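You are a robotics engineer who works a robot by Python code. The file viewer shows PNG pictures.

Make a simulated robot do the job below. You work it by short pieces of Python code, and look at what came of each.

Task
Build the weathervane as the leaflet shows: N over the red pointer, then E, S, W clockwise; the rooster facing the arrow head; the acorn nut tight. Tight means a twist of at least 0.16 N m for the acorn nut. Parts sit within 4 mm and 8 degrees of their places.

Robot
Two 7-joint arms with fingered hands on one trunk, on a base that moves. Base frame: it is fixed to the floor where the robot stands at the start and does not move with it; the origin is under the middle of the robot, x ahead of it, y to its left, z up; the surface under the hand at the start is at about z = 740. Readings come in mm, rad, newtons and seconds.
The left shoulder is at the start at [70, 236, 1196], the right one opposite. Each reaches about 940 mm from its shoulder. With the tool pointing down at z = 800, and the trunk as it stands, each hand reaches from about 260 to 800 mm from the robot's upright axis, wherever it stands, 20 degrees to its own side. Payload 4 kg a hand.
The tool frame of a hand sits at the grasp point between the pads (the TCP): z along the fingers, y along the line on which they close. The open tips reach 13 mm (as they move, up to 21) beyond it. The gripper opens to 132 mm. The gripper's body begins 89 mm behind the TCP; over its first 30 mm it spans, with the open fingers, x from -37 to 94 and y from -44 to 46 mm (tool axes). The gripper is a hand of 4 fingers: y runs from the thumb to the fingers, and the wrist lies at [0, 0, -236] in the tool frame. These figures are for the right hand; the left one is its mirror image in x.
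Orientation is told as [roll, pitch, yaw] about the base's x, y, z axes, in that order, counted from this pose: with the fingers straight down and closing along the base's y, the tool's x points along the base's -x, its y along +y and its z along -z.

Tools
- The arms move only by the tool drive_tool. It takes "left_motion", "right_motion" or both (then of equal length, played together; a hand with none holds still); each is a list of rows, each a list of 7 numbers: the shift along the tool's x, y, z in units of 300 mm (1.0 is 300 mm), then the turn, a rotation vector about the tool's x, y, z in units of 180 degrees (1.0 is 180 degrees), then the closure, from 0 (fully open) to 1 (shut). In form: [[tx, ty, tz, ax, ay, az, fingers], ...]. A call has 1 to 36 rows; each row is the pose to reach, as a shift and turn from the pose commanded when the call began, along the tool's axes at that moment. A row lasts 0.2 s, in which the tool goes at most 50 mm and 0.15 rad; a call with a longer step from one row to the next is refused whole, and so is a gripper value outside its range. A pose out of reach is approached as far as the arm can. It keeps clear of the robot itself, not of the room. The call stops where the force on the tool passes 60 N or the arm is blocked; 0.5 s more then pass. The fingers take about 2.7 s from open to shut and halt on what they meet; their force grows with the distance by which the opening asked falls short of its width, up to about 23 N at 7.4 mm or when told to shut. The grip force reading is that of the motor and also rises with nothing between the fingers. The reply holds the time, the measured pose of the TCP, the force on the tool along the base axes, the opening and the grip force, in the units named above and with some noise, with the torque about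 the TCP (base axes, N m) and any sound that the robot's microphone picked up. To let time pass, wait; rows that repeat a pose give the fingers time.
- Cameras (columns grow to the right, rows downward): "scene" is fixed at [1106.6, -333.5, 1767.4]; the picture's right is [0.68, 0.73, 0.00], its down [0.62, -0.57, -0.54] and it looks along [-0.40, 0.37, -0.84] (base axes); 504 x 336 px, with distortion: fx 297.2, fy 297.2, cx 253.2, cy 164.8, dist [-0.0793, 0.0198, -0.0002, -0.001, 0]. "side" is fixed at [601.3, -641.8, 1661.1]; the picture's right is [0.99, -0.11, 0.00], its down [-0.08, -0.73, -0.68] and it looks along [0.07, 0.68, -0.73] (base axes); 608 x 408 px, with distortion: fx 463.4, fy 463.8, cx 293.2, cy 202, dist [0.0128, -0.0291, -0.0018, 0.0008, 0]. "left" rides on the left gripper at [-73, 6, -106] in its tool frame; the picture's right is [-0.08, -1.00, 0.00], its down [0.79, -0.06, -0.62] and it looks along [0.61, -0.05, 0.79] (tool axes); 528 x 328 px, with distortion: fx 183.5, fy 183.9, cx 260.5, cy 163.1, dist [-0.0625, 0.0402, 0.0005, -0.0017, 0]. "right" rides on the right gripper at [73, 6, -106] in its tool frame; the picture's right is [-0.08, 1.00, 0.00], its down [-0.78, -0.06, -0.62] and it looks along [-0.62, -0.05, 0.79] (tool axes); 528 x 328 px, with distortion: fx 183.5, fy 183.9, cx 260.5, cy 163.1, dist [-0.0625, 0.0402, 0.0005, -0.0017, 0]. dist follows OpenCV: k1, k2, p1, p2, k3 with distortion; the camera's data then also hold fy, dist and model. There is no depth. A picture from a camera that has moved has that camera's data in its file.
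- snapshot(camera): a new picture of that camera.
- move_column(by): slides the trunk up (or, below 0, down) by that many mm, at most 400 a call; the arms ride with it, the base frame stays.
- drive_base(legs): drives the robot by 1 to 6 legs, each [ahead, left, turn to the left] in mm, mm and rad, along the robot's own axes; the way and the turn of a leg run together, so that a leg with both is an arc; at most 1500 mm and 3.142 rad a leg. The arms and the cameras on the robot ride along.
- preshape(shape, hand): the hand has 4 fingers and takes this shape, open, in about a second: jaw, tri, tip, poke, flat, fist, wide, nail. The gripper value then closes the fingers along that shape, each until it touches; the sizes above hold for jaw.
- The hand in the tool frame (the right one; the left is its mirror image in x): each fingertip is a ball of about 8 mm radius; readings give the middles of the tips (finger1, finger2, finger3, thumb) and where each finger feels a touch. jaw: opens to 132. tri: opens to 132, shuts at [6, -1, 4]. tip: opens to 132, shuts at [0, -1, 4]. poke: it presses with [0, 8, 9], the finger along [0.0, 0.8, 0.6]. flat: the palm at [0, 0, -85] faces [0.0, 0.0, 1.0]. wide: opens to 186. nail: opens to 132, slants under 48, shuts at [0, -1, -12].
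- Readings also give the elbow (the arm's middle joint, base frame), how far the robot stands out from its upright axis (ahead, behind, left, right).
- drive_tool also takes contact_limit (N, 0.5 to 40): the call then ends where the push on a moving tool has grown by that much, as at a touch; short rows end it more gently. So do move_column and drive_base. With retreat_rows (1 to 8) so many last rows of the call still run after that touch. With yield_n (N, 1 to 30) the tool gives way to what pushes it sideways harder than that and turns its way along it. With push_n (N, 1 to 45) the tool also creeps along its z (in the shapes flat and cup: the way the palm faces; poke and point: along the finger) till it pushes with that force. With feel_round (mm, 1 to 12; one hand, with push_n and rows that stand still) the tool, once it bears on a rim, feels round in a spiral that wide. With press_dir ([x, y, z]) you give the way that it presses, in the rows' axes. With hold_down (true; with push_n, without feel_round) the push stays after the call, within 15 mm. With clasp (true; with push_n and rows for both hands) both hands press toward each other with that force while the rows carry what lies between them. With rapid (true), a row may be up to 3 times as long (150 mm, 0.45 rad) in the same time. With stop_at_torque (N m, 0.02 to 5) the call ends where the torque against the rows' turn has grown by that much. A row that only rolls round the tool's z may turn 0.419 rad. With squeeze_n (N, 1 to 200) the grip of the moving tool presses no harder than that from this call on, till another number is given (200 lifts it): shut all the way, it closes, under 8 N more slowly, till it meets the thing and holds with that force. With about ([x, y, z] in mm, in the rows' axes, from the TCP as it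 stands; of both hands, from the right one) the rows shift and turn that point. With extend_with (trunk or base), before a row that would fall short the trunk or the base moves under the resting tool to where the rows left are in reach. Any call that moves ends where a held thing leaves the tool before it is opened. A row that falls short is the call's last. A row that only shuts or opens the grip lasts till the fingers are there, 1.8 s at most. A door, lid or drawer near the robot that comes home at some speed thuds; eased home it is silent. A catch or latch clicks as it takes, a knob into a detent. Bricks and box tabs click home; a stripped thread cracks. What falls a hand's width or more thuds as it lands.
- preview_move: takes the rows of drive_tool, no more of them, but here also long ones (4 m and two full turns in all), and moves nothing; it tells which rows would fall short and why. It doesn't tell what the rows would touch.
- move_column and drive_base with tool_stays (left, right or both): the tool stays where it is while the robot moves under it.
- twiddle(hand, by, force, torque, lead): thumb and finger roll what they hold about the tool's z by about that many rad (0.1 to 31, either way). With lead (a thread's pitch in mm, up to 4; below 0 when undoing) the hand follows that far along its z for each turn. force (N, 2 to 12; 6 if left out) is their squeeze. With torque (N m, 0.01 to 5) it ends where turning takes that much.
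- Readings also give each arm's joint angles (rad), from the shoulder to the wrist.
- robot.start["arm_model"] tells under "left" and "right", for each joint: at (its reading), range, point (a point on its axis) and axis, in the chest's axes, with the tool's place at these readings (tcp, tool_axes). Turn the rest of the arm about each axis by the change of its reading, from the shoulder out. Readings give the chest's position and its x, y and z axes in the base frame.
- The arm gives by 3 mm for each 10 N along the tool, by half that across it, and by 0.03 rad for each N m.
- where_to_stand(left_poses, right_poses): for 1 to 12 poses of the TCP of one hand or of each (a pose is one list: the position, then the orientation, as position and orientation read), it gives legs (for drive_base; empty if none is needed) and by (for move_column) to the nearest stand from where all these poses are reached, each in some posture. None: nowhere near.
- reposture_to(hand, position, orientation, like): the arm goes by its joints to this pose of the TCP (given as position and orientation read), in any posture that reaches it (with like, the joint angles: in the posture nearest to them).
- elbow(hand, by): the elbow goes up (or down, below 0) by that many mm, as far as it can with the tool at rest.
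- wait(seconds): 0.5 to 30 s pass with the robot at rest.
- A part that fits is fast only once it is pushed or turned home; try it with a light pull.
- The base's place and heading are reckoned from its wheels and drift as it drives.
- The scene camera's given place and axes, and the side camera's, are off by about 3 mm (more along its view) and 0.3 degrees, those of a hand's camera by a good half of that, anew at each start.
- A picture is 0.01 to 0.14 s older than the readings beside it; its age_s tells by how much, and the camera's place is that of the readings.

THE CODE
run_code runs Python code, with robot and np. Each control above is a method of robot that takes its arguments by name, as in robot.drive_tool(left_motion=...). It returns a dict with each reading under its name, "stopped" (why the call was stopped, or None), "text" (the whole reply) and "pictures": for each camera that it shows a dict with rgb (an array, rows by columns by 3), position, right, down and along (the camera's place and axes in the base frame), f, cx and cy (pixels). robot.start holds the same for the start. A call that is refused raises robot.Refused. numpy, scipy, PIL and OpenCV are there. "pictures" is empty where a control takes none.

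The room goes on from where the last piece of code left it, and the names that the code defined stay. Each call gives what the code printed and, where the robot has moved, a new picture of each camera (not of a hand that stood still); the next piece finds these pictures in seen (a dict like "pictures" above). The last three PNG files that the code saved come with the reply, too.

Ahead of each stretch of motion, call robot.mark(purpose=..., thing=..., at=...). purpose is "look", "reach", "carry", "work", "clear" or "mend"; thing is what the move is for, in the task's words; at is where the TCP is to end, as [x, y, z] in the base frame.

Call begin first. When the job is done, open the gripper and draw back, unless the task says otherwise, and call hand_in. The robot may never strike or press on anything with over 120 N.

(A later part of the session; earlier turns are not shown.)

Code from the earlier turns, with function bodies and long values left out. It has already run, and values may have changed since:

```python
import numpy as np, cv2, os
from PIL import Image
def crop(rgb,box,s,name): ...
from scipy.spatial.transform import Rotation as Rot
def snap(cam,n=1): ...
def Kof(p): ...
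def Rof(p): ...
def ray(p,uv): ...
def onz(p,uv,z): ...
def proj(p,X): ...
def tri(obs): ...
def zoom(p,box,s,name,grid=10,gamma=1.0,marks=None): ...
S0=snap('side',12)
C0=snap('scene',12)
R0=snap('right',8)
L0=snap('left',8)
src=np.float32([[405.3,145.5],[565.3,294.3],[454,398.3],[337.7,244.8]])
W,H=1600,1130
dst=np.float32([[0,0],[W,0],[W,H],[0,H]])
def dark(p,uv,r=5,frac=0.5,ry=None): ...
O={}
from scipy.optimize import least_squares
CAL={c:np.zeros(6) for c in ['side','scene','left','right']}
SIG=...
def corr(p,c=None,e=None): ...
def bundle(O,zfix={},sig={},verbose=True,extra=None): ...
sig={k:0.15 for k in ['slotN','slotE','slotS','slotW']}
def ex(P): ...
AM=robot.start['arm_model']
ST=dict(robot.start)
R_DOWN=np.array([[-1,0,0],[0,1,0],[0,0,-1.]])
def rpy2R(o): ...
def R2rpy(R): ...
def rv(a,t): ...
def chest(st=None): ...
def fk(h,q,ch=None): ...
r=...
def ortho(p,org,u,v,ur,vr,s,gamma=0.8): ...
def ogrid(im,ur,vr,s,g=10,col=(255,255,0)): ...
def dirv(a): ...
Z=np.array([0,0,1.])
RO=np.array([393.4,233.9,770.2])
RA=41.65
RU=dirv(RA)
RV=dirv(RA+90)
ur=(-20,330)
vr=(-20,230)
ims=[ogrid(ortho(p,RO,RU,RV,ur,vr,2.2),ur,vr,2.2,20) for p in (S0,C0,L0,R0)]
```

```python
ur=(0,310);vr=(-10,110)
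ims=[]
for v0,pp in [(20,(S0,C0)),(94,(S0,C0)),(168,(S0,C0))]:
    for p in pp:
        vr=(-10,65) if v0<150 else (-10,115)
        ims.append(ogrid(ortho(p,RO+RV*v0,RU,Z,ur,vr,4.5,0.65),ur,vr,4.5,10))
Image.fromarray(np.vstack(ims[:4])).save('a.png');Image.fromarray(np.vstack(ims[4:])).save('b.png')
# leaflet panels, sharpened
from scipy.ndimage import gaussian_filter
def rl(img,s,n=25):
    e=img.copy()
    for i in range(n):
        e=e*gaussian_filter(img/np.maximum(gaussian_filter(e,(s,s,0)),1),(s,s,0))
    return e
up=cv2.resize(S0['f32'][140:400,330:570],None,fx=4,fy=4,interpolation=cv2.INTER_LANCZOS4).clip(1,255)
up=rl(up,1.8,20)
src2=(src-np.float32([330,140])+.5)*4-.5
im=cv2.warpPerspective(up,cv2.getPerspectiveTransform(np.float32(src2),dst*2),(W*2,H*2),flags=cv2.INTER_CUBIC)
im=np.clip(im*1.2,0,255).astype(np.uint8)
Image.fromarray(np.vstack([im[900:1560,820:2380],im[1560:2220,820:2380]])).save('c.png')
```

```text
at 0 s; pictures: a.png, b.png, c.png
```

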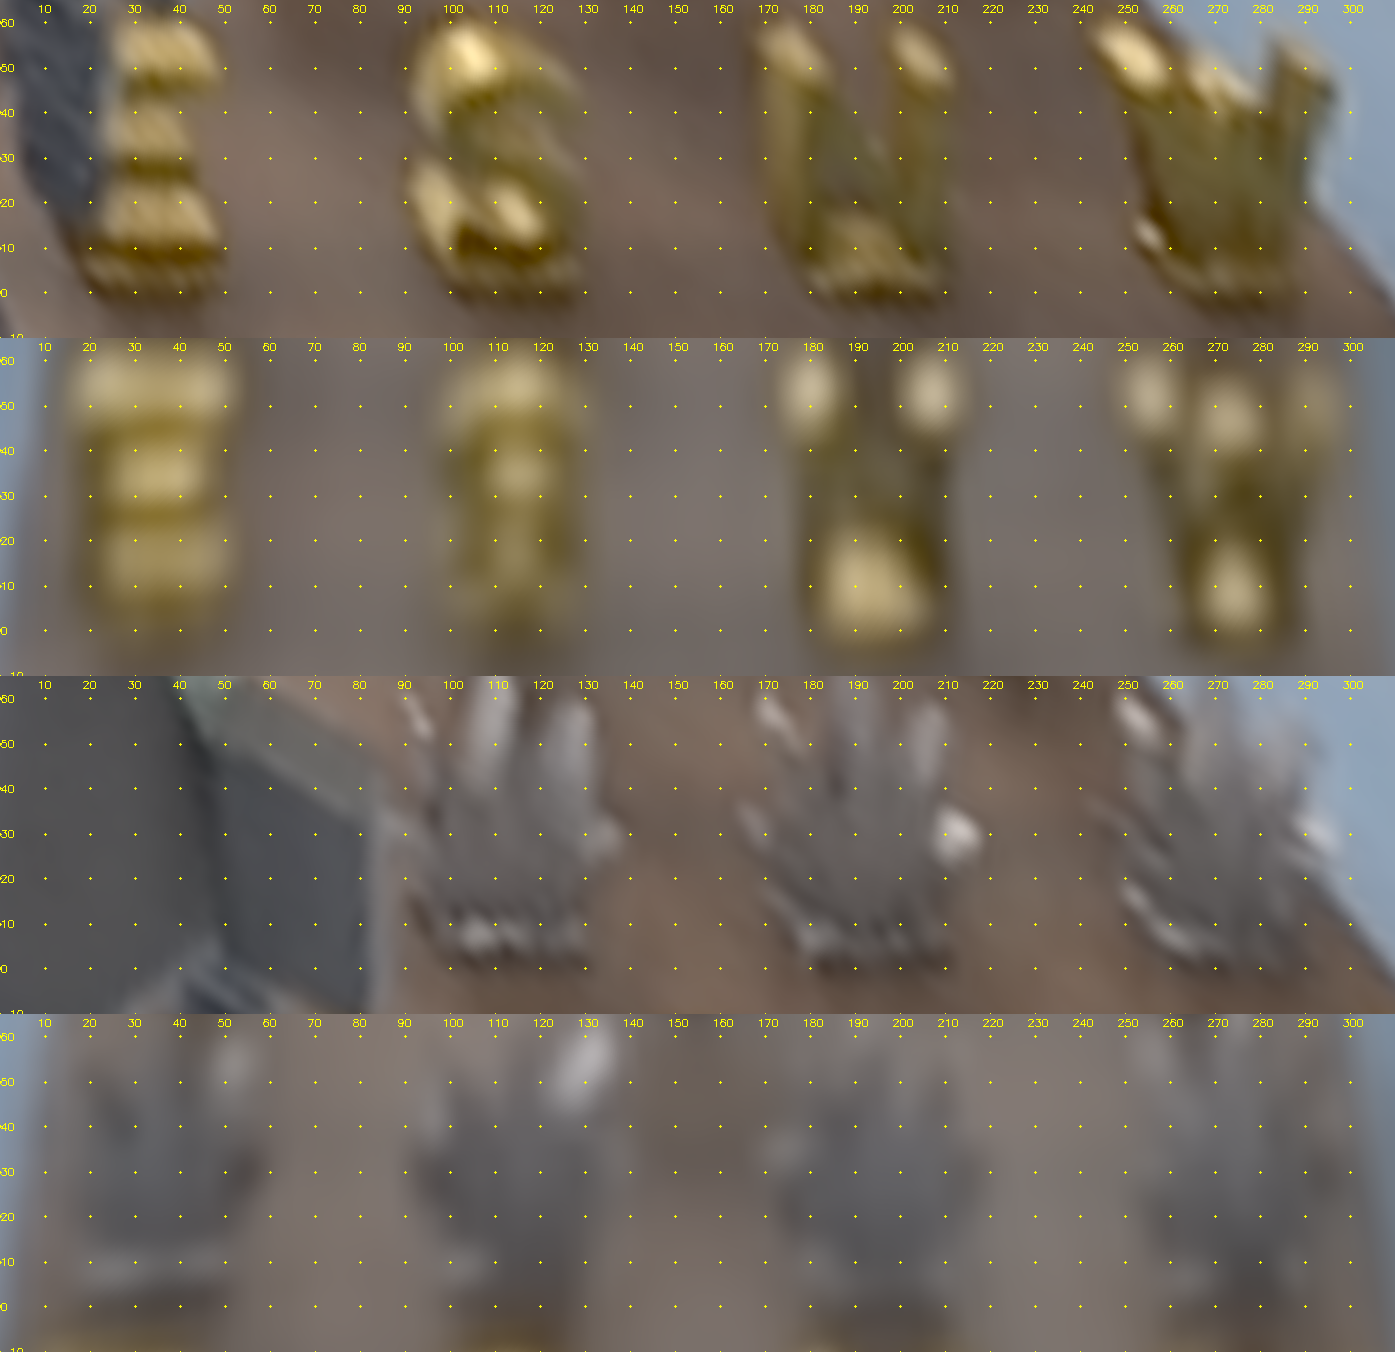

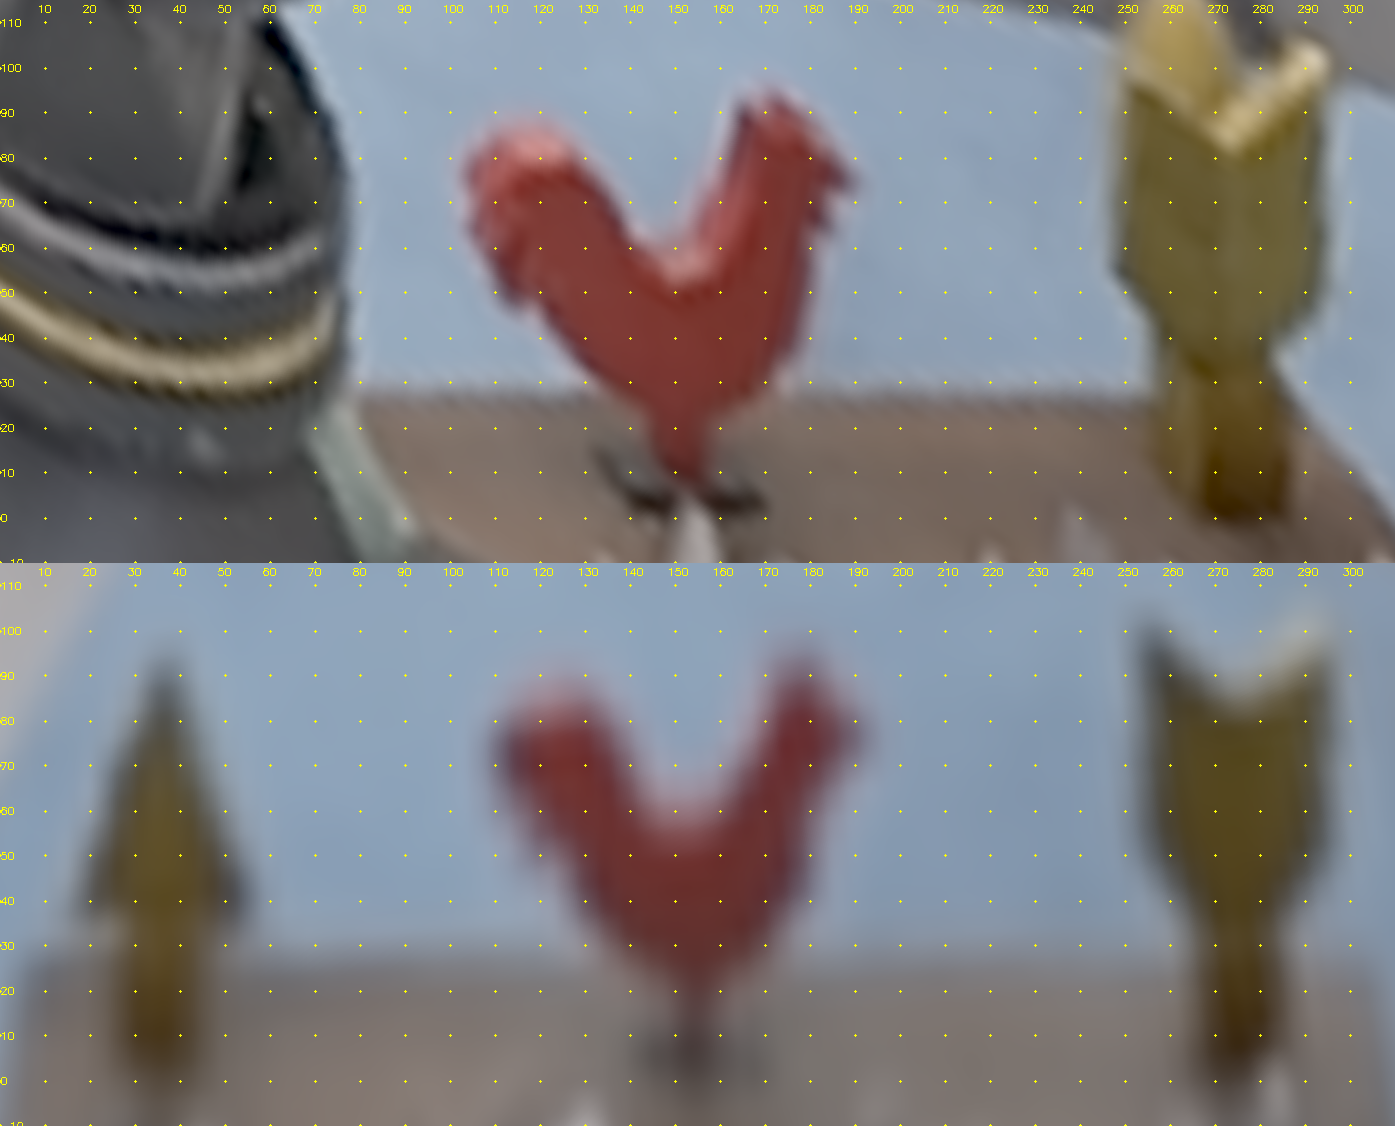

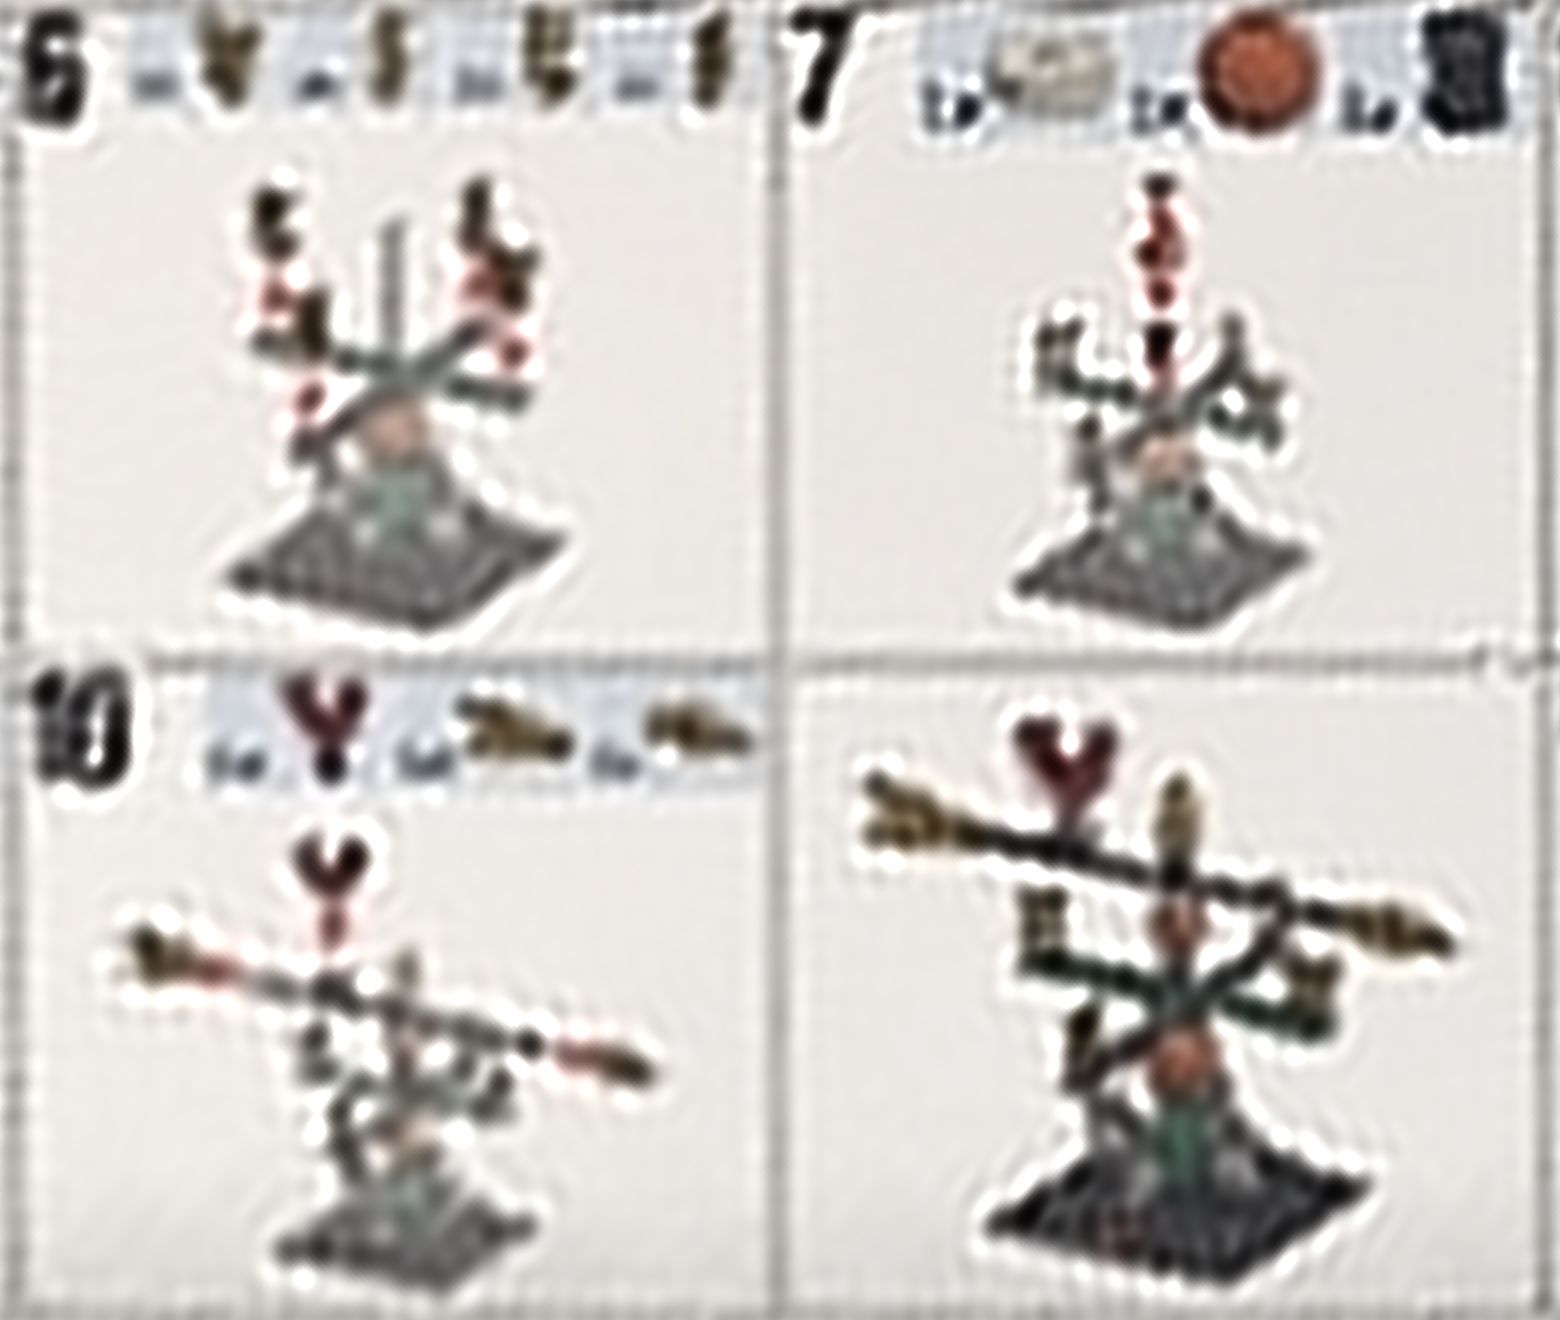

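```python
def TR(h,c,t):
    """tool axes: camera side towards azimuth c (deg), fingers tilted t deg from straight down towards c"""
    cv=dirv(c); t=np.radians(t)
    z=np.sin(t)*cv-np.cos(t)*Z; xc=np.cos(t)*cv+np.sin(t)*Z
    x=xc if h=='right' else -xc
    return np.stack([x,np.cross(z,x),z],1)
def ik(h,p,R,ch,q0,it=60,center=0.05):
    rg=np.array(AM[h]['range']); q=np.array(q0,float); mid=rg.mean(1); hw=(rg[:,1]-rg[:,0])/2
    for i in range(it):
        t,Rc,pts,axs=fk(h,q,ch)
        E=R@Rc.T; w=Rot.from_matrix(E).as_rotvec()
        e=np.r_[(p-t)/300,w]
        J=np.r_[np.cross(axs,t-pts).T/300,axs.T]
        n=np.linalg.norm(e)
        if n>0.5: e*=0.5/n
        Ji=J.T@np.linalg.inv(J@J.T+1e-3*np.eye(6))
        g=-((q-mid)/hw)**3*center*4 if i<it-8 else np.zeros(7)
        q=np.clip(q+Ji@e+(np.eye(7)-Ji@J)@g,rg[:,0],rg[:,1])
    t,Rc,pts,axs=fk(h,q,ch)
    err=np.linalg.norm(p-t)+300*np.linalg.norm(Rot.from_matrix(R@Rc.T).as_rotvec())
    return q,err,np.min(np.minimum(q-rg[:,0],rg[:,1]-q)),pts
MA=np.array([621.8,-83.1,0]); BA=17.8
def rk(u,v,z): return RO+RU*u+RV*v+Z*z
def ms(a,r,z): return MA+dirv(a)*r+Z*z
KP={ # name: (pos,c,t,phase)
'leaf1':(rk(34,99,28),41.6,-10,0),'leaf4':(rk(274,99,28),41.6,-10,0),'leaf4t':(rk(274,99,28),41.6,40,0),
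'lS':(ms(BA,52,797),BA,-10,0),'lW':(ms(BA-90,52,797),BA-90,-10,0),'lE':(ms(BA+90,52,797),BA+90,-10,0),'lN':(ms(BA+180,52,797),BA,40,0),
'gs':([684,683,797],45,57,1),'gsT':(ms(0,0,1115),-27,57,1),'gsB':(ms(0,0,826),-27,57,1),'big':([848,251,765],5,57,1),
'bbA':([716,529,750],121,0,1),'bbB':([778,426,750],-59,0,1),'bbNt':(ms(BA+180,60,1065),BA+180,0,1),'bbSt':(ms(BA,60,1065),BA,0,1),'bbSb':(ms(BA,60,895),BA,0,1),
'gb':([599,256,750],26,0,1),'gbt':(ms(BA+90,60,1065),BA+90,0,1),
'E':(rk(34,25,28),41.6,0,2),'W':(rk(274,25,28),41.6,0,2),'pE':(ms(BA+90,110,945),BA-90,20,2),'pW':(ms(BA-90,110,945),BA-90,0,2),'pS':(ms(BA,135,930),BA,0,2),'pN':(ms(BA+180,135,930),BA,20,2),
'bs':([719,775,760],50,57,3),'sm':([778,192,757],0,57,3),'wash':([910,148,735],90,0,3),'shaft':([889,376,765],112,0,3),'shT':(ms(0,0,1075),-72,0,3),'nut':([462,687,760],60,0,3),'nutT':(ms(0,0,1075),0,0,3),
'roo':(rk(154,173,38),41.6,0,4),'head':(rk(34,173,50),41.6,-35,4),'tail':(rk(274,173,60),41.6,45,4),'pH':(ms(BA-90,230,995),BA-90,-10,4),'pT':(ms(BA+90,230,995),BA-90,55,4)}
def chs(x,y,hd,z):
    return np.array([x,y,z])+dirv(hd)*4, rv(Z,np.radians(hd))
def evalstand(x,y,hd,zs=(1095,1195,1295)):
    out={}
    for k,(p,c,t,ph) in KP.items():
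        row=[]
        for z in zs:
            ch=chs(x,y,hd,z); best=-1
            for q7 in (-2.3,0.):
                q0=np.array([0.8,1.2,0.8,1.5,-0.6,0.5,q7])
                q,err,m,pts=ik('left',np.array(p,float),TR('left',c,t),ch,q0,it=30)
                if err<2: best=max(best,m)
                if best>0.3: break
            row.append(round(best,2))
        out[k]=row
    return out
import time; t0=time.time()
stands=[(0,0,0),(130,0,-10),(160,-20,-5),(120,20,-20)]
res=[evalstand(*s) for s in stands]
for k in KP: print('%-6s'%k,*[' '.join('%5.2f'%a for a in r[k])+' |' for r in res])
print(time.time()-t0)
```

```text
leaf1   0.22  0.25 -1.00 | -1.00 -1.00  0.15 | -1.00 -1.00  0.15 | -1.00 -1.00  0.00 |
leaf4   0.16  0.01 -1.00 | -1.00 -1.00  0.24 | -1.00  0.01  0.16 | -1.00 -1.00  0.13 |
leaf4t  0.35  0.33  0.50 | -1.00  0.17 -1.00 | -1.00  0.17 -1.00 | -1.00  0.08 -1.00 |
lS     -1.00 -1.00 -1.00 | -1.00 -1.00 -1.00 |  0.10 -1.00 -1.00 | -1.00 -1.00 -1.00 |
lW     -1.00 -1.00 -1.00 | -1.00 -1.00  0.12 | -1.00 -1.00 -1.00 | -1.00 -1.00  0.11 |
lE     -1.00  0.00  0.42 | -1.00 -1.00  0.26 | -1.00 -1.00  0.20 | -1.00 -1.00  0.21 |
lN     -1.00  0.27  0.30 | -1.00 -1.00  0.15 | -1.00 -1.00  0.13 | -1.00 -1.00  0.11 |
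gs      0.31  0.30  0.41 |  0.38  0.35  0.34 |  0.34  0.33  0.37 |  0.51  0.44  0.42 |
gsT     0.31  0.35  0.48 | -1.00 -1.00  0.09 | -1.00 -1.00  0.03 | -1.00 -1.00  0.02 |
gsB     0.44  0.32  0.21 |  0.09 -1.00 -1.00 |  0.05 -1.00 -1.00 |  0.03 -1.00 -1.00 |
big     0.34  0.34  0.33 |  0.24  0.33  0.33 |  0.21  0.35  0.34 |  0.22  0.32  0.32 |
bbA    -1.00 -1.00 -1.00 |  0.26 -1.00  0.19 |  0.23 -1.00  0.19 |  0.21  0.20  0.20 |
bbB    -1.00 -1.00 -1.00 | -1.00 -1.00 -1.00 | -1.00 -1.00 -1.00 | -1.00 -1.00 -1.00 |
bbNt   -1.00 -1.00 -1.00 | -1.00 -1.00 -1.00 | -1.00 -1.00 -1.00 | -1.00 -1.00 -1.00 |
bbSt   -1.00 -1.00 -1.00 | -1.00 -1.00 -1.00 | -1.00 -1.00 -1.00 | -1.00 -1.00 -1.00 |
bbSb   -1.00 -1.00 -1.00 | -1.00 -1.00 -1.00 | -1.00 -1.00 -1.00 | -1.00 -1.00 -1.00 |
gb     -1.00 -1.00  0.13 |  0.31  0.05  0.18 |  0.27  0.03  0.17 |  0.27  0.18  0.25 |
gbt    -1.00 -1.00 -1.00 | -1.00 -1.00 -1.00 | -1.00 -1.00 -1.00 | -1.00 -1.00 -1.00 |
E       0.22  0.13  0.05 | -1.00 -1.00  0.14 | -1.00 -1.00  0.12 | -1.00 -1.00  0.09 |
W       0.08  0.01 -1.00 | -1.00  0.28  0.12 | -1.00  0.45  0.08 | -1.00 -1.00  0.26 |
pE     -1.00 -1.00 -1.00 |  0.06  0.02 -1.00 |  0.04  0.00 -1.00 |  0.17  0.14  0.10 |
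pW     -1.00 -1.00 -1.00 | -1.00 -1.00 -1.00 | -1.00 -1.00 -1.00 | -1.00 -1.00 -1.00 |
pS     -1.00 -1.00 -1.00 | -1.00 -1.00 -1.00 | -1.00 -1.00 -1.00 | -1.00 -1.00 -1.00 |
pN     -1.00 -1.00 -1.00 | -1.00 -1.00 -1.00 | -1.00 -1.00 -1.00 | -1.00 -1.00 -1.00 |
bs      0.42 -1.00 -1.00 |  0.61  0.41  0.42 |  0.57  0.32  0.39 |  0.73  0.71  0.55 |
sm      0.31  0.28  0.28 |  0.34  0.40  0.38 |  0.33  0.38  0.37 |  0.32  0.40  0.37 |
wash   -1.00 -1.00 -1.00 | -1.00 -1.00 -1.00 | -1.00 -1.00 -1.00 | -1.00 -1.00 -1.00 |
shaft  -1.00 -1.00 -1.00 | -1.00 -1.00 -1.00 | -1.00 -1.00 -1.00 | -1.00 -1.00  0.17 |
shT    -1.00 -1.00 -1.00 | -1.00 -1.00 -1.00 | -1.00 -1.00 -1.00 | -1.00 -1.00 -1.00 |
nut     0.26 -1.00 -1.00 | -1.00  0.02  0.30 | -1.00  0.05  0.45 | -1.00  0.00  0.12 |
nutT   -1.00 -1.00 -1.00 | -1.00 -1.00 -1.00 | -1.00 -1.00 -1.00 | -1.00 -1.00 -1.00 |
roo    -1.00  0.48  0.08 | -1.00 -1.00  0.07 | -1.00 -1.00  0.09 | -1.00 -1.00  0.00 |
head   -1.00  0.23 -1.00 | -1.00  0.14  0.48 | -1.00  0.10  0.25 |  0.10  0.20 -1.00 |
tail    0.15  0.43  0.39 | -1.00  0.09  0.00 | -1.00  0.11  0.03 | -1.00  0.10  0.03 |
pH     -1.00 -1.00 -1.00 | -1.00 -1.00 -1.00 | -1.00 -1.00 -1.00 | -1.00 -1.00 -1.00 |
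pT      0.07 -1.00 -1.00 | -1.00 -1.00 -1.00 | -1.00 -1.00 -1.00 | -1.00 -1.00 -1.00 |
19.85504460334778
at 0 s; pictures: none, as the robot has not moved
```

```python
def Rx(a):
    c,s=np.cos(a),np.sin(a);o=np.zeros_like(a);l=o+1
    return np.moveaxis(np.array([[l,o,o],[o,c,-s],[o,s,c]]),(0,1),(-2,-1))
def Ry(a):
    c,s=np.cos(a),np.sin(a);o=np.zeros_like(a);l=o+1
    return np.moveaxis(np.array([[c,o,s],[o,l,o],[-s,o,c]]),(0,1),(-2,-1))
def Rz(a):
    c,s=np.cos(a),np.sin(a);o=np.zeros_like(a);l=o+1
    return np.moveaxis(np.array([[c,-s,o],[s,c,o],[o,o,l]]),(0,1),(-2,-1))
T0=np.array([[0,1,0],[1,0,0],[0,0,-1.]])
RG=np.array(AM['left']['range'])
wrap=lambda a:(a+np.pi)%(2*np.pi)-np.pi
def aik(h,p,R,ch,n=60):
    """all joint solutions (sampled over joint 5); returns q, margin, elbow, j5 point"""
    cp,cR=ch; p=cR.T@(np.array(p,float)-cp); R=cR.T@R
    My=np.diag([1,-1,1.])
    if h=='right': p=My@p+np.array([0,-3.4,0]); R=My@R@np.diag([-1,1,1.])
    sh=np.array([66.6,233.7,.7]); w=p-R[:,2]*236.3
    R7=R@T0.T; s7=R7.T@(sh-w); D=np.linalg.norm(s7)
    q5=np.linspace(-1.466,1.466,n); g=np.linspace(0.035,2.513,200)
    Sf=np.array([31,0,281.])+(Ry(g)@np.array([-31,0,347.]))   # shoulder in forearm frame rel. j5
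    d=np.sqrt((Sf**2).sum(1)[None]+78**2+2*78*Sf[None,:,2]*np.cos(q5)[:,None])
    i0=np.argmax(d,1); q4=np.array([np.interp(-D,-d[i,i0[i]:],g[i0[i]:],left=np.nan,right=np.nan) for i in range(n)])
    ok=~np.isnan(q4); q4=q4[ok]; q5=q5[ok]
    if not len(q4): return np.zeros((0,7)),np.zeros(0),None,None
    Sf=np.array([31,0,281.])+(Ry(q4)@np.array([-31,0,347.]))
    s5=np.einsum('nij,nj->ni',Rx(-q5),Sf)+np.array([0,0,78.])
    rho=np.hypot(s7[0],s7[1]); ph=np.arctan2(s7[1],s7[0]); ok=np.abs(s5[:,1])<=rho
    q4,q5,s5=q4[ok],q5[ok],s5[ok]
    if not len(q4): return np.zeros((0,7)),np.zeros(0),None,None
    a=np.arcsin(s5[:,1]/rho); Q=[];EL=[];J5=[]
    for q7 in (wrap(a-ph),wrap(np.pi-a-ph)):
        s6=Rz(q7)@s7
        q6=-wrap(np.arctan2(s5[:,0],s5[:,2])-np.arctan2(s6[:,0],s6[:,2]))
        R5=R7@Rz(-q7)@Ry(q6); R4=R5@Rx(-q5); R3=R4@Ry(q4)
        for sg in (0,1):
            q2=np.arcsin(np.clip(-R3[:,1,2],-1,1)); 
            if sg: q2=wrap(np.pi-q2)
            c=np.sign(np.cos(q2)); q1=-np.arctan2(c*R3[:,0,2],c*R3[:,2,2]); q3=np.arctan2(c*R3[:,1,0],c*R3[:,1,1])
            Q.append(np.stack([q1,q2,q3,q4,q5,q6,q7],1)); EL.append(sh+R3@np.array([31,0,-347.])); J5.append(w+R5[:,:,2]*78)
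    Q=np.concatenate(Q);EL=np.concatenate(EL);J5=np.concatenate(J5)
    m=np.minimum(Q-RG[:,0],RG[:,1]-Q).min(1); ok=m>=0
    if h=='right': EL=(EL+[0,3.4,0])@My; J5=(J5+[0,3.4,0])@My
    return Q[ok],m[ok],EL[ok]@cR.T+cp,J5[ok]@cR.T+cp
for h in ('left','right'):
    q=np.array(ST[h+'_joint angles']); p,R,_,_=fk(h,q); Q,m,E,J=aik(h,p,R,chest(),400)
    i=np.argmin(np.abs(Q-q).sum(1)); print(q,Q[i].round(3),E[i].round(),m.max().round(2),Q[m.argmax()].round(2))
def evalstand(x,y,hd,zs=(1095,1195,1295,1395),h='left',K=None):
    out={}
    for k,(p,c,t,ph) in (K or KP).items():
        row=[]
        for z in zs:
            Q,m,E,J=aik(h,p,TR(h,c,t),chs(x,y,hd,z)); row.append(m.max() if len(m) else -1)
        out[k]=row
    return out
stands=[(0,0,0),(130,0,-10),(160,-20,-5),(120,20,-20)]
res=[evalstand(*s) for s in stands]
for k in KP: print('%-6s'%k,*[' '.join('%5.2f'%a for a in r[k])+' |' for r in res])
```

```text
[-0.012  2.176  0.133  2.206 -1.262  0.539 -2.374] [-0.008  2.174  0.134  2.203 -1.268  0.538 -2.379] [ 104.  519. 1394.] 0.3 [ 0.01  2.26  0.06  2.21 -1.16  0.56 -2.36]
[ 1.92   0.236 -1.623  1.979 -1.461  0.321  1.754] [ 1.923  0.238 -1.625  1.977 -1.459  0.32   1.75 ] [ 395. -287. 1312.] 0.48 [ 2.28  0.16 -2.01  2.03 -0.98  0.49  1.86]
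leaf1   0.24  0.30  0.45  0.60 | -1.00 -1.00  0.21  0.49 | -1.00 -1.00  0.21  0.49 | -1.00 -1.00  0.17  0.43 |
leaf4   0.33  0.32  0.40  0.55 |  0.55  0.60  0.40  0.65 |  0.55  0.60  0.40  0.65 |  0.54  0.60  0.79  0.80 |
leaf4t  0.40  0.57  0.75  0.72 |  0.00  0.18  0.40  0.55 |  0.00  0.19  0.40  0.54 | -1.00  0.14  0.37  0.50 |
lS      0.00 -1.00 -1.00 -1.00 |  0.40  0.41  0.44  0.34 |  0.43  0.43  0.44  0.35 |  0.40  0.41  0.45  0.50 |
lW     -1.00 -1.00 -1.00 -1.00 |  0.19  0.16  0.15  0.15 |  0.17  0.14  0.12  0.13 |  0.31  0.28  0.22  0.28 |
lE      0.47  0.46  0.41  0.27 |  0.50  0.50  0.55  0.60 |  0.45  0.50  0.53  0.60 |  0.42  0.48  0.55  0.65 |
lN      0.10  0.29  0.34  0.23 |  0.01 -1.00  0.20  0.45 | -1.00 -1.00  0.18  0.42 |  0.10  0.05  0.16  0.41 |
gs      0.95  0.87  0.74 -1.00 |  0.68  0.78  0.81  0.80 |  0.68  0.55  0.82  0.83 |  0.63  0.75  0.71  0.77 |
gsT     0.60  0.58  0.58  0.60 |  0.20  0.09  0.09  0.20 |  0.15  0.04  0.04  0.16 |  0.14  0.02  0.02  0.15 |
gsB     0.60  0.65  0.57  0.58 |  0.19  0.37  0.61  0.80 |  0.14  0.33  0.58  0.80 |  0.13  0.32  0.57  0.77 |
big     0.73  0.63  0.33 -1.00 |  0.60  0.80  0.83  0.75 |  0.57  0.69  0.78  0.77 |  0.52  0.70  0.79  0.75 |
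bbA    -1.00 -1.00 -1.00 -1.00 |  0.45  0.40  0.55  0.30 |  0.43  0.40  0.55  0.36 |  0.57  0.43  0.60  0.54 |
bbB    -1.00 -1.00 -1.00 -1.00 |  0.40  0.40  0.58  0.27 |  0.40  0.40  0.55  0.40 |  0.45  0.41  0.54  0.62 |
bbNt    0.05  0.11  0.17  0.17 |  0.35  0.49  0.47  0.45 |  0.35  0.47  0.45  0.40 |  0.34  0.45  0.45  0.45 |
bbSt   -1.00 -1.00 -1.00  0.03 |  0.28  0.35  0.40  0.40 |  0.35  0.40  0.43  0.42 |  0.24  0.31  0.35  0.39 |
bbSb   -1.00  0.01  0.04 -1.00 |  0.40  0.40  0.40  0.45 |  0.42  0.42  0.42  0.44 |  0.35  0.38  0.40  0.45 |
gb      0.35  0.40  0.49  0.53 |  0.32  0.36  0.50  0.65 |  0.29  0.37  0.50  0.65 |  0.28  0.35  0.55  0.70 |
gbt     0.04  0.24  0.30  0.30 |  0.33  0.43  0.44  0.42 |  0.33  0.47  0.46  0.45 |  0.29  0.36  0.40  0.40 |
E       0.23  0.33  0.45  0.55 | -1.00 -1.00  0.14  0.44 | -1.00 -1.00  0.13  0.43 | -1.00 -1.00  0.10  0.40 |
W       0.32  0.35  0.45  0.59 |  0.47  0.56  0.47  0.70 |  0.46  0.55  0.45  0.68 |  0.40  0.50  0.66  0.80 |
pE      0.18  0.14  0.15  0.30 |  0.27  0.25  0.20  0.19 |  0.23  0.21  0.19  0.18 |  0.19  0.17  0.21  0.19 |
pW     -1.00 -1.00 -1.00 -1.00 |  0.18  0.21  0.19  0.14 |  0.17  0.19  0.17  0.11 |  0.31  0.36  0.33  0.28 |
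pS     -1.00 -1.00 -1.00 -1.00 |  0.30  0.35  0.37  0.40 |  0.34  0.37  0.40  0.40 |  0.26  0.32  0.36  0.40 |
pN      0.15  0.12  0.10  0.27 |  0.25  0.17  0.11  0.10 |  0.22  0.12  0.05  0.07 |  0.34  0.26  0.20  0.19 |
bs      0.68 -1.00 -1.00 -1.00 |  0.97  0.88  0.77 -1.00 |  0.93  0.81  0.76 -1.00 |  0.92  0.75  0.87 -1.00 |
sm      0.73  0.64  0.52 -1.00 |  0.40  0.62  0.84  0.76 |  0.36  0.59  0.85  0.78 |  0.32  0.55  0.85  0.79 |
wash   -1.00 -1.00 -1.00 -1.00 |  0.38 -1.00 -1.00 -1.00 |  0.38  0.34 -1.00 -1.00 |  0.30  0.49 -1.00 -1.00 |
shaft  -1.00 -1.00 -1.00 -1.00 |  0.34  0.39 -1.00 -1.00 |  0.30  0.47 -1.00 -1.00 |  0.27  0.48  0.16 -1.00 |
shT    -1.00  0.01  0.05  0.05 |  0.29  0.37  0.40  0.38 |  0.29  0.42  0.44  0.40 |  0.27  0.38  0.40  0.40 |
nut     0.43  0.38  0.61 -1.00 |  0.69  0.72  0.93  0.88 |  0.65  0.74  0.52  0.84 |  0.62  0.66  0.85  0.97 |
nutT   -1.00  0.01  0.05  0.06 |  0.36  0.43  0.45  0.44 |  0.35  0.47  0.47  0.45 |  0.30  0.38  0.40  0.40 |
roo     0.44  0.51  0.45  0.65 |  0.08  0.19  0.38  0.60 |  0.10  0.21  0.39  0.62 |  0.04  0.16  0.34  0.57 |
head    0.40  0.34  0.30  0.45 |  0.15  0.29  0.50  0.70 |  0.17  0.30  0.50  0.65 |  0.12  0.26  0.45  0.71 |
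tail    0.32  0.44  0.61  0.59 | -1.00  0.15  0.35  0.44 | -1.00  0.17  0.37  0.47 | -1.00  0.13  0.36  0.34 |
pH     -1.00 -1.00 -1.00 -1.00 | -1.00 -1.00 -1.00 -1.00 | -1.00 -1.00 -1.00 -1.00 | -1.00 -1.00 -1.00 -1.00 |
pT      0.17  0.33  0.51  0.70 | -1.00  0.03  0.16  0.37 | -1.00  0.01  0.15  0.36 | -1.00 -1.00  0.09  0.31 |
at 0 s; pictures: none, as the robot has not moved
```

```python
K2=dict(KP)
for c in (-72,-50,-27,0,20): K2['gsT%d'%c]=(ms(0,0,1115),c,57,1)
for c in (-72,-27,20): K2['gsTn%d'%c]=(ms(0,0,1115),c,-35,1)
K2['lN2']=(ms(BA+180,52,797),BA+180,-10,0); K2['lE2']=(ms(BA+90,52,797),BA-90,40,0)
K2['pN0']=(ms(BA+180,135,930),BA,0,2);K2['pNt']=(ms(BA+180,135,930),BA,-20,2);K2['pE0']=(ms(BA+90,110,945),BA+90,0,2)
K2['pT2']=(ms(BA+90,230,995),BA+90,-35,4)
stands=[(90,20,-20),(110,-20,-20),(90,0,-30),(130,-60,-30)]
res=[evalstand(*s,zs=(1195,1295,1375,1450),K=K2) for s in stands]
for k in K2: print('%-7s'%k,*[' '.join('%5.2f'%a for a in r[k])+' |' for r in res])
for p in ([300,-380,950],[330,-330,900],[300,-420,900]):
    Q,m,E,J=aik('right',p,TR('right',180,0),chest()); i=m.argmax(); print(p,m.max(),Q[i].round(2),E[i].round())
```

```text
leaf1   -1.00  0.22  0.41  0.66 |  0.01  0.25  0.44  0.67 |  0.02  0.23  0.43  0.67 |  0.13  0.32  0.51  0.74 |
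leaf4    0.62  0.78  0.70  0.84 |  0.61  0.80  0.75  0.84 |  0.63  0.74  0.94  0.99 |  0.70  0.72  0.94  1.02 |
leaf4t   0.19  0.36  0.65  0.68 |  0.25  0.45  0.47  0.63 |  0.25  0.46  0.41  0.79 |  0.35  0.55  0.38  0.44 |
lS       0.40  0.45  0.45  0.32 |  0.40  0.45  0.50  0.52 |  0.40  0.45  0.51  0.55 |  0.38  0.45  0.55  0.60 |
lW       0.22  0.16  0.27  0.16 |  0.28  0.21  0.30  0.34 |  0.29  0.24  0.31  0.48 |  0.31  0.30  0.23  0.50 |
lE       0.49  0.55  0.62  0.70 |  0.46  0.55  0.65  0.74 |  0.44  0.55  0.65  0.77 |  0.25  0.45  0.65  0.84 |
lN       0.10  0.21  0.41  0.53 |  0.10  0.18  0.36  0.58 |  0.13  0.16  0.34  0.58 |  0.10  0.12  0.29  0.49 |
gs       0.76  0.79  0.80  0.59 |  0.74  0.78  0.83  0.41 |  0.72  0.74  0.96  0.41 |  0.76  0.78  0.81 -1.00 |
gsT      0.09  0.10  0.18  0.30 | -1.00 -1.00  0.05  0.19 | -1.00 -1.00  0.00  0.15 | -1.00 -1.00 -1.00 -1.00 |
gsB      0.37  0.62  0.81  0.76 |  0.27  0.52  0.76  0.83 |  0.23  0.50  0.74  0.81 |  0.08  0.37  0.63  0.82 |
big      0.50  0.78  0.74  0.54 |  0.74  0.84  0.79  0.65 |  0.73  0.83  0.79  0.71 |  0.66  0.77  0.78  0.78 |
bbA      0.40  0.60  0.42 -1.00 |  0.40  0.60  0.37 -1.00 |  0.64  0.70  0.46 -1.00 |  0.82  0.76  0.36 -1.00 |
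bbB      0.40  0.60  0.46 -1.00 |  0.40  0.59  0.50 -1.00 |  0.40  0.60  0.58 -1.00 |  0.41  0.65  0.62 -1.00 |
bbNt     0.41  0.43  0.42  0.42 |  0.42  0.43  0.42  0.41 |  0.35  0.36  0.38  0.40 |  0.26  0.20  0.23  0.31 |
bbSt     0.30  0.35  0.36  0.40 |  0.30  0.35  0.35  0.40 |  0.22  0.29  0.32  0.36 |  0.20  0.25  0.30  0.35 |
bbSb     0.35  0.40  0.44  0.46 |  0.35  0.40  0.45  0.49 |  0.31  0.38  0.45  0.50 |  0.30  0.35  0.43  0.50 |
gb       0.35  0.55  0.66  0.77 |  0.35  0.55  0.70  0.80 |  0.45  0.65  0.80  0.89 |  0.40  0.60  0.83  0.92 |
gbt      0.35  0.36  0.39  0.40 |  0.33  0.35  0.36  0.40 |  0.25  0.29  0.31  0.35 |  0.24  0.18  0.21  0.29 |
E       -1.00  0.15  0.38  0.62 | -1.00  0.15  0.36  0.60 | -1.00  0.14  0.34  0.58 | -1.00  0.18  0.37  0.60 |
W        0.58  0.60  0.70  0.84 |  0.60  0.76  0.77  0.89 |  0.56  0.75  0.93  1.04 |  0.64  0.69  0.90  1.05 |
pE       0.25  0.16  0.13  0.28 |  0.16  0.16  0.10  0.28 |  0.11  0.17  0.11  0.28 | -1.00  0.05  0.18  0.38 |
pW       0.28  0.27  0.24  0.24 |  0.34  0.33  0.29  0.24 |  0.32  0.33  0.28  0.25 |  0.35  0.39  0.34  0.28 |
pS       0.30  0.35  0.40  0.45 |  0.30  0.35  0.40  0.45 |  0.26  0.35  0.40  0.45 |  0.25  0.32  0.40  0.48 |
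pN       0.30  0.25  0.23  0.24 |  0.32  0.27  0.25  0.25 |  0.27  0.32  0.27  0.25 |  0.03  0.14  0.25  0.20 |
bs       0.87  0.74 -1.00 -1.00 |  0.92  0.58 -1.00 -1.00 |  0.96  0.58 -1.00 -1.00 |  0.84 -1.00 -1.00 -1.00 |
sm       0.63  0.82  0.81  0.69 |  0.57  0.86  0.81  0.73 |  0.54  0.79  0.81  0.73 |  0.47  0.64  0.73  0.76 |
wash    -1.00 -1.00 -1.00 -1.00 |  0.40 -1.00 -1.00 -1.00 |  0.50 -1.00 -1.00 -1.00 |  0.40  0.49 -1.00 -1.00 |
shaft    0.34 -1.00 -1.00 -1.00 |  0.41 -1.00 -1.00 -1.00 |  0.47 -1.00 -1.00 -1.00 |  0.48  0.21 -1.00 -1.00 |
shT      0.30  0.34  0.35  0.33 |  0.33  0.38  0.37  0.33 |  0.27  0.31  0.35  0.34 |  0.25  0.30  0.31  0.35 |
nut      0.63  0.88  0.98  0.57 |  0.65  0.91  0.81 -1.00 |  0.72  0.59  0.76 -1.00 |  0.42  0.63 -1.00 -1.00 |
nutT     0.35  0.38  0.40  0.40 |  0.35  0.38  0.40  0.40 |  0.27  0.31  0.35  0.37 |  0.25  0.30  0.31  0.35 |
roo      0.20  0.38  0.56  0.78 |  0.28  0.44  0.61  0.68 |  0.29  0.45  0.62  0.84 |  0.43  0.59  0.75  0.86 |
head     0.30  0.50  0.69  0.94 |  0.37  0.57  0.75  0.89 |  0.38  0.55  0.75  0.99 |  0.52  0.67  0.75  0.94 |
tail     0.16  0.38  0.38  0.61 |  0.24  0.46  0.39  0.45 |  0.25  0.48  0.48  0.57 |  0.36  0.40  0.54  0.70 |
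pH      -1.00 -1.00 -1.00 -1.00 | -1.00 -1.00 -1.00 -1.00 | -1.00  0.07  0.17  0.13 |  0.13  0.19  0.18  0.14 |
pT       0.04  0.17  0.34  0.52 |  0.04  0.17  0.34  0.48 |  0.02  0.16  0.31  0.48 |  0.06  0.19  0.35  0.52 |
gsT-72   0.22  0.15  0.24  0.44 |  0.14  0.09  0.22  0.35 |  0.11  0.08  0.19  0.31 | -1.00 -1.00  0.04  0.19 |
gsT-50   0.10  0.10  0.15  0.30 | -1.00 -1.00  0.07  0.21 | -1.00 -1.00  0.03  0.17 | -1.00 -1.00 -1.00  0.03 |
gsT-27   0.09  0.10  0.18  0.30 | -1.00 -1.00  0.05  0.19 | -1.00 -1.00  0.00  0.15 | -1.00 -1.00 -1.00 -1.00 |
gsT0     0.25  0.16  0.08  0.14 |  0.14  0.14  0.05  0.11 |  0.09  0.09  0.07  0.09 | -1.00 -1.00 -1.00  0.11 |
gsT20    0.11  0.05 -1.00 -1.00 |  0.16  0.07  0.00 -1.00 |  0.20  0.15  0.08  0.01 |  0.07  0.07  0.05  0.00 |
gsTn-72 -1.00 -1.00 -1.00 -1.00 | -1.00 -1.00 -1.00 -1.00 | -1.00 -1.00 -1.00  0.03 | -1.00  0.05  0.10  0.11 |
gsTn-27 -1.00 -1.00 -1.00 -1.00 | -1.00 -1.00 -1.00  0.03 | -1.00 -1.00  0.00  0.07 | -1.00  0.05  0.13  0.17 |
gsTn20   0.16  0.32  0.36  0.40 |  0.24  0.35  0.39  0.40 |  0.17  0.30  0.35  0.40 |  0.17  0.28  0.34  0.39 |
lN2      0.38  0.40  0.44  0.55 |  0.37  0.39  0.43  0.63 |  0.35  0.38  0.45  0.68 |  0.29  0.35  0.43  0.69 |
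lE2      0.32  0.65  0.84  0.95 |  0.35  0.59  0.81  0.98 |  0.33  0.56  0.78  0.99 |  0.21  0.45  0.69  0.92 |
pN0      0.49  0.45  0.44  0.45 |  0.38  0.45  0.42  0.44 |  0.34  0.40  0.40  0.45 |  0.09  0.18  0.31  0.41 |
pNt      0.52  0.50  0.50  0.51 |  0.50  0.50  0.50  0.52 |  0.46  0.50  0.50  0.55 |  0.22  0.31  0.45  0.55 |
pE0      0.35  0.37  0.40  0.45 |  0.32  0.35  0.40  0.45 |  0.27  0.30  0.36  0.45 |  0.07  0.15  0.27  0.43 |
pT2      0.02  0.09  0.22  0.38 | -1.00  0.06  0.19  0.35 | -1.00  0.03  0.17  0.34 | -1.00  0.02  0.16  0.30 |
Traceback (most recent call last):
  File "code13", line 12, in <module>
    Q,m,E,J=aik('right',p,TR('right',180,0),chest()); i=m.argmax(); print(p,m.max(),Q[i].round(2),E[i].round())
                                                        ~~~~~~~~^^
ValueError: attempt to get argmax of an empty sequence
at 0 s; pictures: none, as the robot has not moved
```

```python
def marg(h,p,c,t,ch):
    Q,m,E,J=aik(h,p,TR(h,c,t),ch,30); return m.max() if len(m) else -1
GA={'leaf1':[(rk(34,99,28),41.6,-10)],'lS':[(ms(BA,52,797),BA,-10)],'lW':[(ms(BA-90,52,797),BA-90,-10)],'lW2':[(ms(BA-90,52,880),BA-90,-10)],
'gs':[([684,683,797],45,55)],'top':[(ms(0,0,1115),c,55) for c in (-60,-27)],'big':[([848,251,765],5,55)],
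'bb':[([716,529,750],121,0)],'bbt':[(ms(BA+180,60,1065),BA+180,0),(ms(BA,60,1065),BA,0)],'gbt':[(ms(BA+90,60,1065),BA+90,0)],
'E':[(rk(34,25,28),41.6,0)],'pW':[(ms(BA-90,110,945),BA-90,0),(ms(BA-90,110,945),BA+90,-15)],'pS':[(ms(BA,135,930),BA,0)]}
out=[]
for x in (40,70,100):
  for y in (-10,30):
    for hd in (-10,-20,-30):
      for z in (1300,1350,1400):
        ch=chs(x,y,hd,z); v={k:max(marg('left',*o,ch) for o in op) for k,op in GA.items()}
        out.append((min(v.values()),x,y,hd,z,{k:round(float(a),2) for k,a in v.items()},round(marg('left',[719,775,760],50,55,chs(x,y,hd,1200)),2)))
out.sort(key=lambda a:-a[0])
for o in out[:8]: print(o)
for p in ([380,-380,950],[400,-420,900],[350,-450,950],[350,-500,1000]):
  for c,t in ((180,0),(0,30),(-20,45),(160,0),(120,0)):
    Q,m,E,J=aik('right',p,TR('right',c,t),chest())
    if len(m): i=m.argmax(); print(p,c,t,m.max().round(2),Q[i].round(2),E[i].round())
```

```text
(np.float64(0.2142149483169069), 100, 30, -20, 1400, {'leaf1': 0.47, 'lS': 0.46, 'lW': 0.24, 'lW2': 0.21, 'gs': 0.74, 'top': 0.21, 'big': 0.76, 'bb': 0.39, 'bbt': 0.4, 'gbt': 0.4, 'E': 0.44, 'pW': 0.54, 'pS': 0.4}, np.float64(0.87))
(np.float64(0.18087493490355744), 100, 30, -20, 1350, {'leaf1': 0.31, 'lS': 0.43, 'lW': 0.24, 'lW2': 0.18, 'gs': 0.82, 'top': 0.18, 'big': 0.75, 'bb': 0.65, 'bbt': 0.4, 'gbt': 0.39, 'E': 0.29, 'pW': 0.51, 'pS': 0.39}, np.float64(0.87))
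(np.float64(0.17756981302405528), 70, 30, -30, 1400, {'leaf1': 0.27, 'lS': 0.51, 'lW': 0.42, 'lW2': 0.18, 'gs': 0.91, 'top': 0.19, 'big': 0.71, 'bb': 0.24, 'bbt': 0.39, 'gbt': 0.3, 'E': 0.43, 'pW': 0.56, 'pS': 0.4}, np.float64(0.91))
(np.float64(0.1619850162494556), 40, 30, -30, 1300, {'leaf1': 0.26, 'lS': 0.4, 'lW': 0.18, 'lW2': 0.16, 'gs': 0.64, 'top': 0.17, 'big': 0.64, 'bb': 0.54, 'bbt': 0.32, 'gbt': 0.3, 'E': 0.21, 'pW': 0.51, 'pS': 0.3}, np.float64(0.95))
(np.float64(0.15876608054610886), 70, -10, -20, 1300, {'leaf1': 0.3, 'lS': 0.4, 'lW': 0.17, 'lW2': 0.16, 'gs': 0.67, 'top': 0.16, 'big': 0.74, 'bb': 0.5, 'bbt': 0.4, 'gbt': 0.3, 'E': 0.22, 'pW': 0.51, 'pS': 0.31}, np.float64(0.91))
(np.float64(0.1482118227220992), 70, 30, -20, 1300, {'leaf1': 0.25, 'lS': 0.4, 'lW': 0.22, 'lW2': 0.15, 'gs': 0.71, 'top': 0.21, 'big': 0.74, 'bb': 0.61, 'bbt': 0.4, 'gbt': 0.35, 'E': 0.2, 'pW': 0.51, 'pS': 0.3}, np.float64(0.88))
(np.float64(0.1381739936661095), 70, 30, -30, 1350, {'leaf1': 0.34, 'lS': 0.49, 'lW': 0.31, 'lW2': 0.19, 'gs': 0.97, 'top': 0.14, 'big': 0.76, 'bb': 0.55, 'bbt': 0.38, 'gbt': 0.3, 'E': 0.27, 'pW': 0.51, 'pS': 0.38}, np.float64(0.91))
(np.float64(0.1374743148162958), 100, 30, -20, 1300, {'leaf1': 0.2, 'lS': 0.4, 'lW': 0.17, 'lW2': 0.23, 'gs': 0.79, 'top': 0.15, 'big': 0.64, 'bb': 0.61, 'bbt': 0.4, 'gbt': 0.38, 'E': 0.14, 'pW': 0.51, 'pS': 0.34}, np.float64(0.87))
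[380, -380, 950] 180 0 0.24 [-0.34  2.05  0.31  2.27 -1.22  0.3   0.91] [ 155. -539. 1345.]
[380, -380, 950] 160 0 0.24 [-0.34  2.05  0.31  2.27 -1.22  0.3   1.26] [ 155. -539. 1345.]
[380, -380, 950] 120 0 0.24 [-0.34  2.05  0.31  2.27 -1.22  0.3   1.96] [ 155. -539. 1345.]
[400, -420, 900] 180 0 0.38 [-0.43  2.07  0.17  2.14 -1.07  0.22  0.77] [ 170. -537. 1338.]
[400, -420, 900] 0 30 0.08 [-0.76  1.19  0.89  2.43 -1.37 -0.38 -2.66] [  11. -567. 1106.]
[400, -420, 900] 160 0 0.38 [-0.43  2.07  0.17  2.14 -1.07  0.22  1.12] [ 170. -537. 1338.]
[400, -420, 900] 120 0 0.38 [-0.43  2.07  0.17  2.14 -1.07  0.22  1.82] [ 170. -537. 1338.]
[350, -450, 950] 180 0 0.28 [ 0.05  2.06 -0.17  2.24 -1.17  0.31  0.68] [  94. -544. 1356.]
[350, -450, 950] 160 0 0.28 [ 0.05  2.06 -0.17  2.24 -1.17  0.31  1.03] [  94. -544. 1356.]
[350, -450, 950] 120 0 0.28 [ 0.05  2.06 -0.17  2.24 -1.17  0.31  1.72] [  94. -544. 1356.]
[350, -500, 1000] 180 0 0.37 [ 2.52 -0.03  2.07  2.14  0.67  0.57  1.01] [ 285. -252. 1470.]
[350, -500, 1000] 0 30 0.13 [ 2.32  0.1   1.68  2.38  1.32  0.06 -2.48] [ 323. -301. 1426.]
[350, -500, 1000] 160 0 0.37 [ 2.52 -0.03  2.07  2.14  0.67  0.57  1.35] [ 285. -252. 1470.]
[350, -500, 1000] 120 0 0.37 [ 2.52 -0.03  2.07  2.14  0.67  0.57  2.05] [ 285. -252. 1470.]
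at 0 s; pictures: none, as the robot has not moved
```

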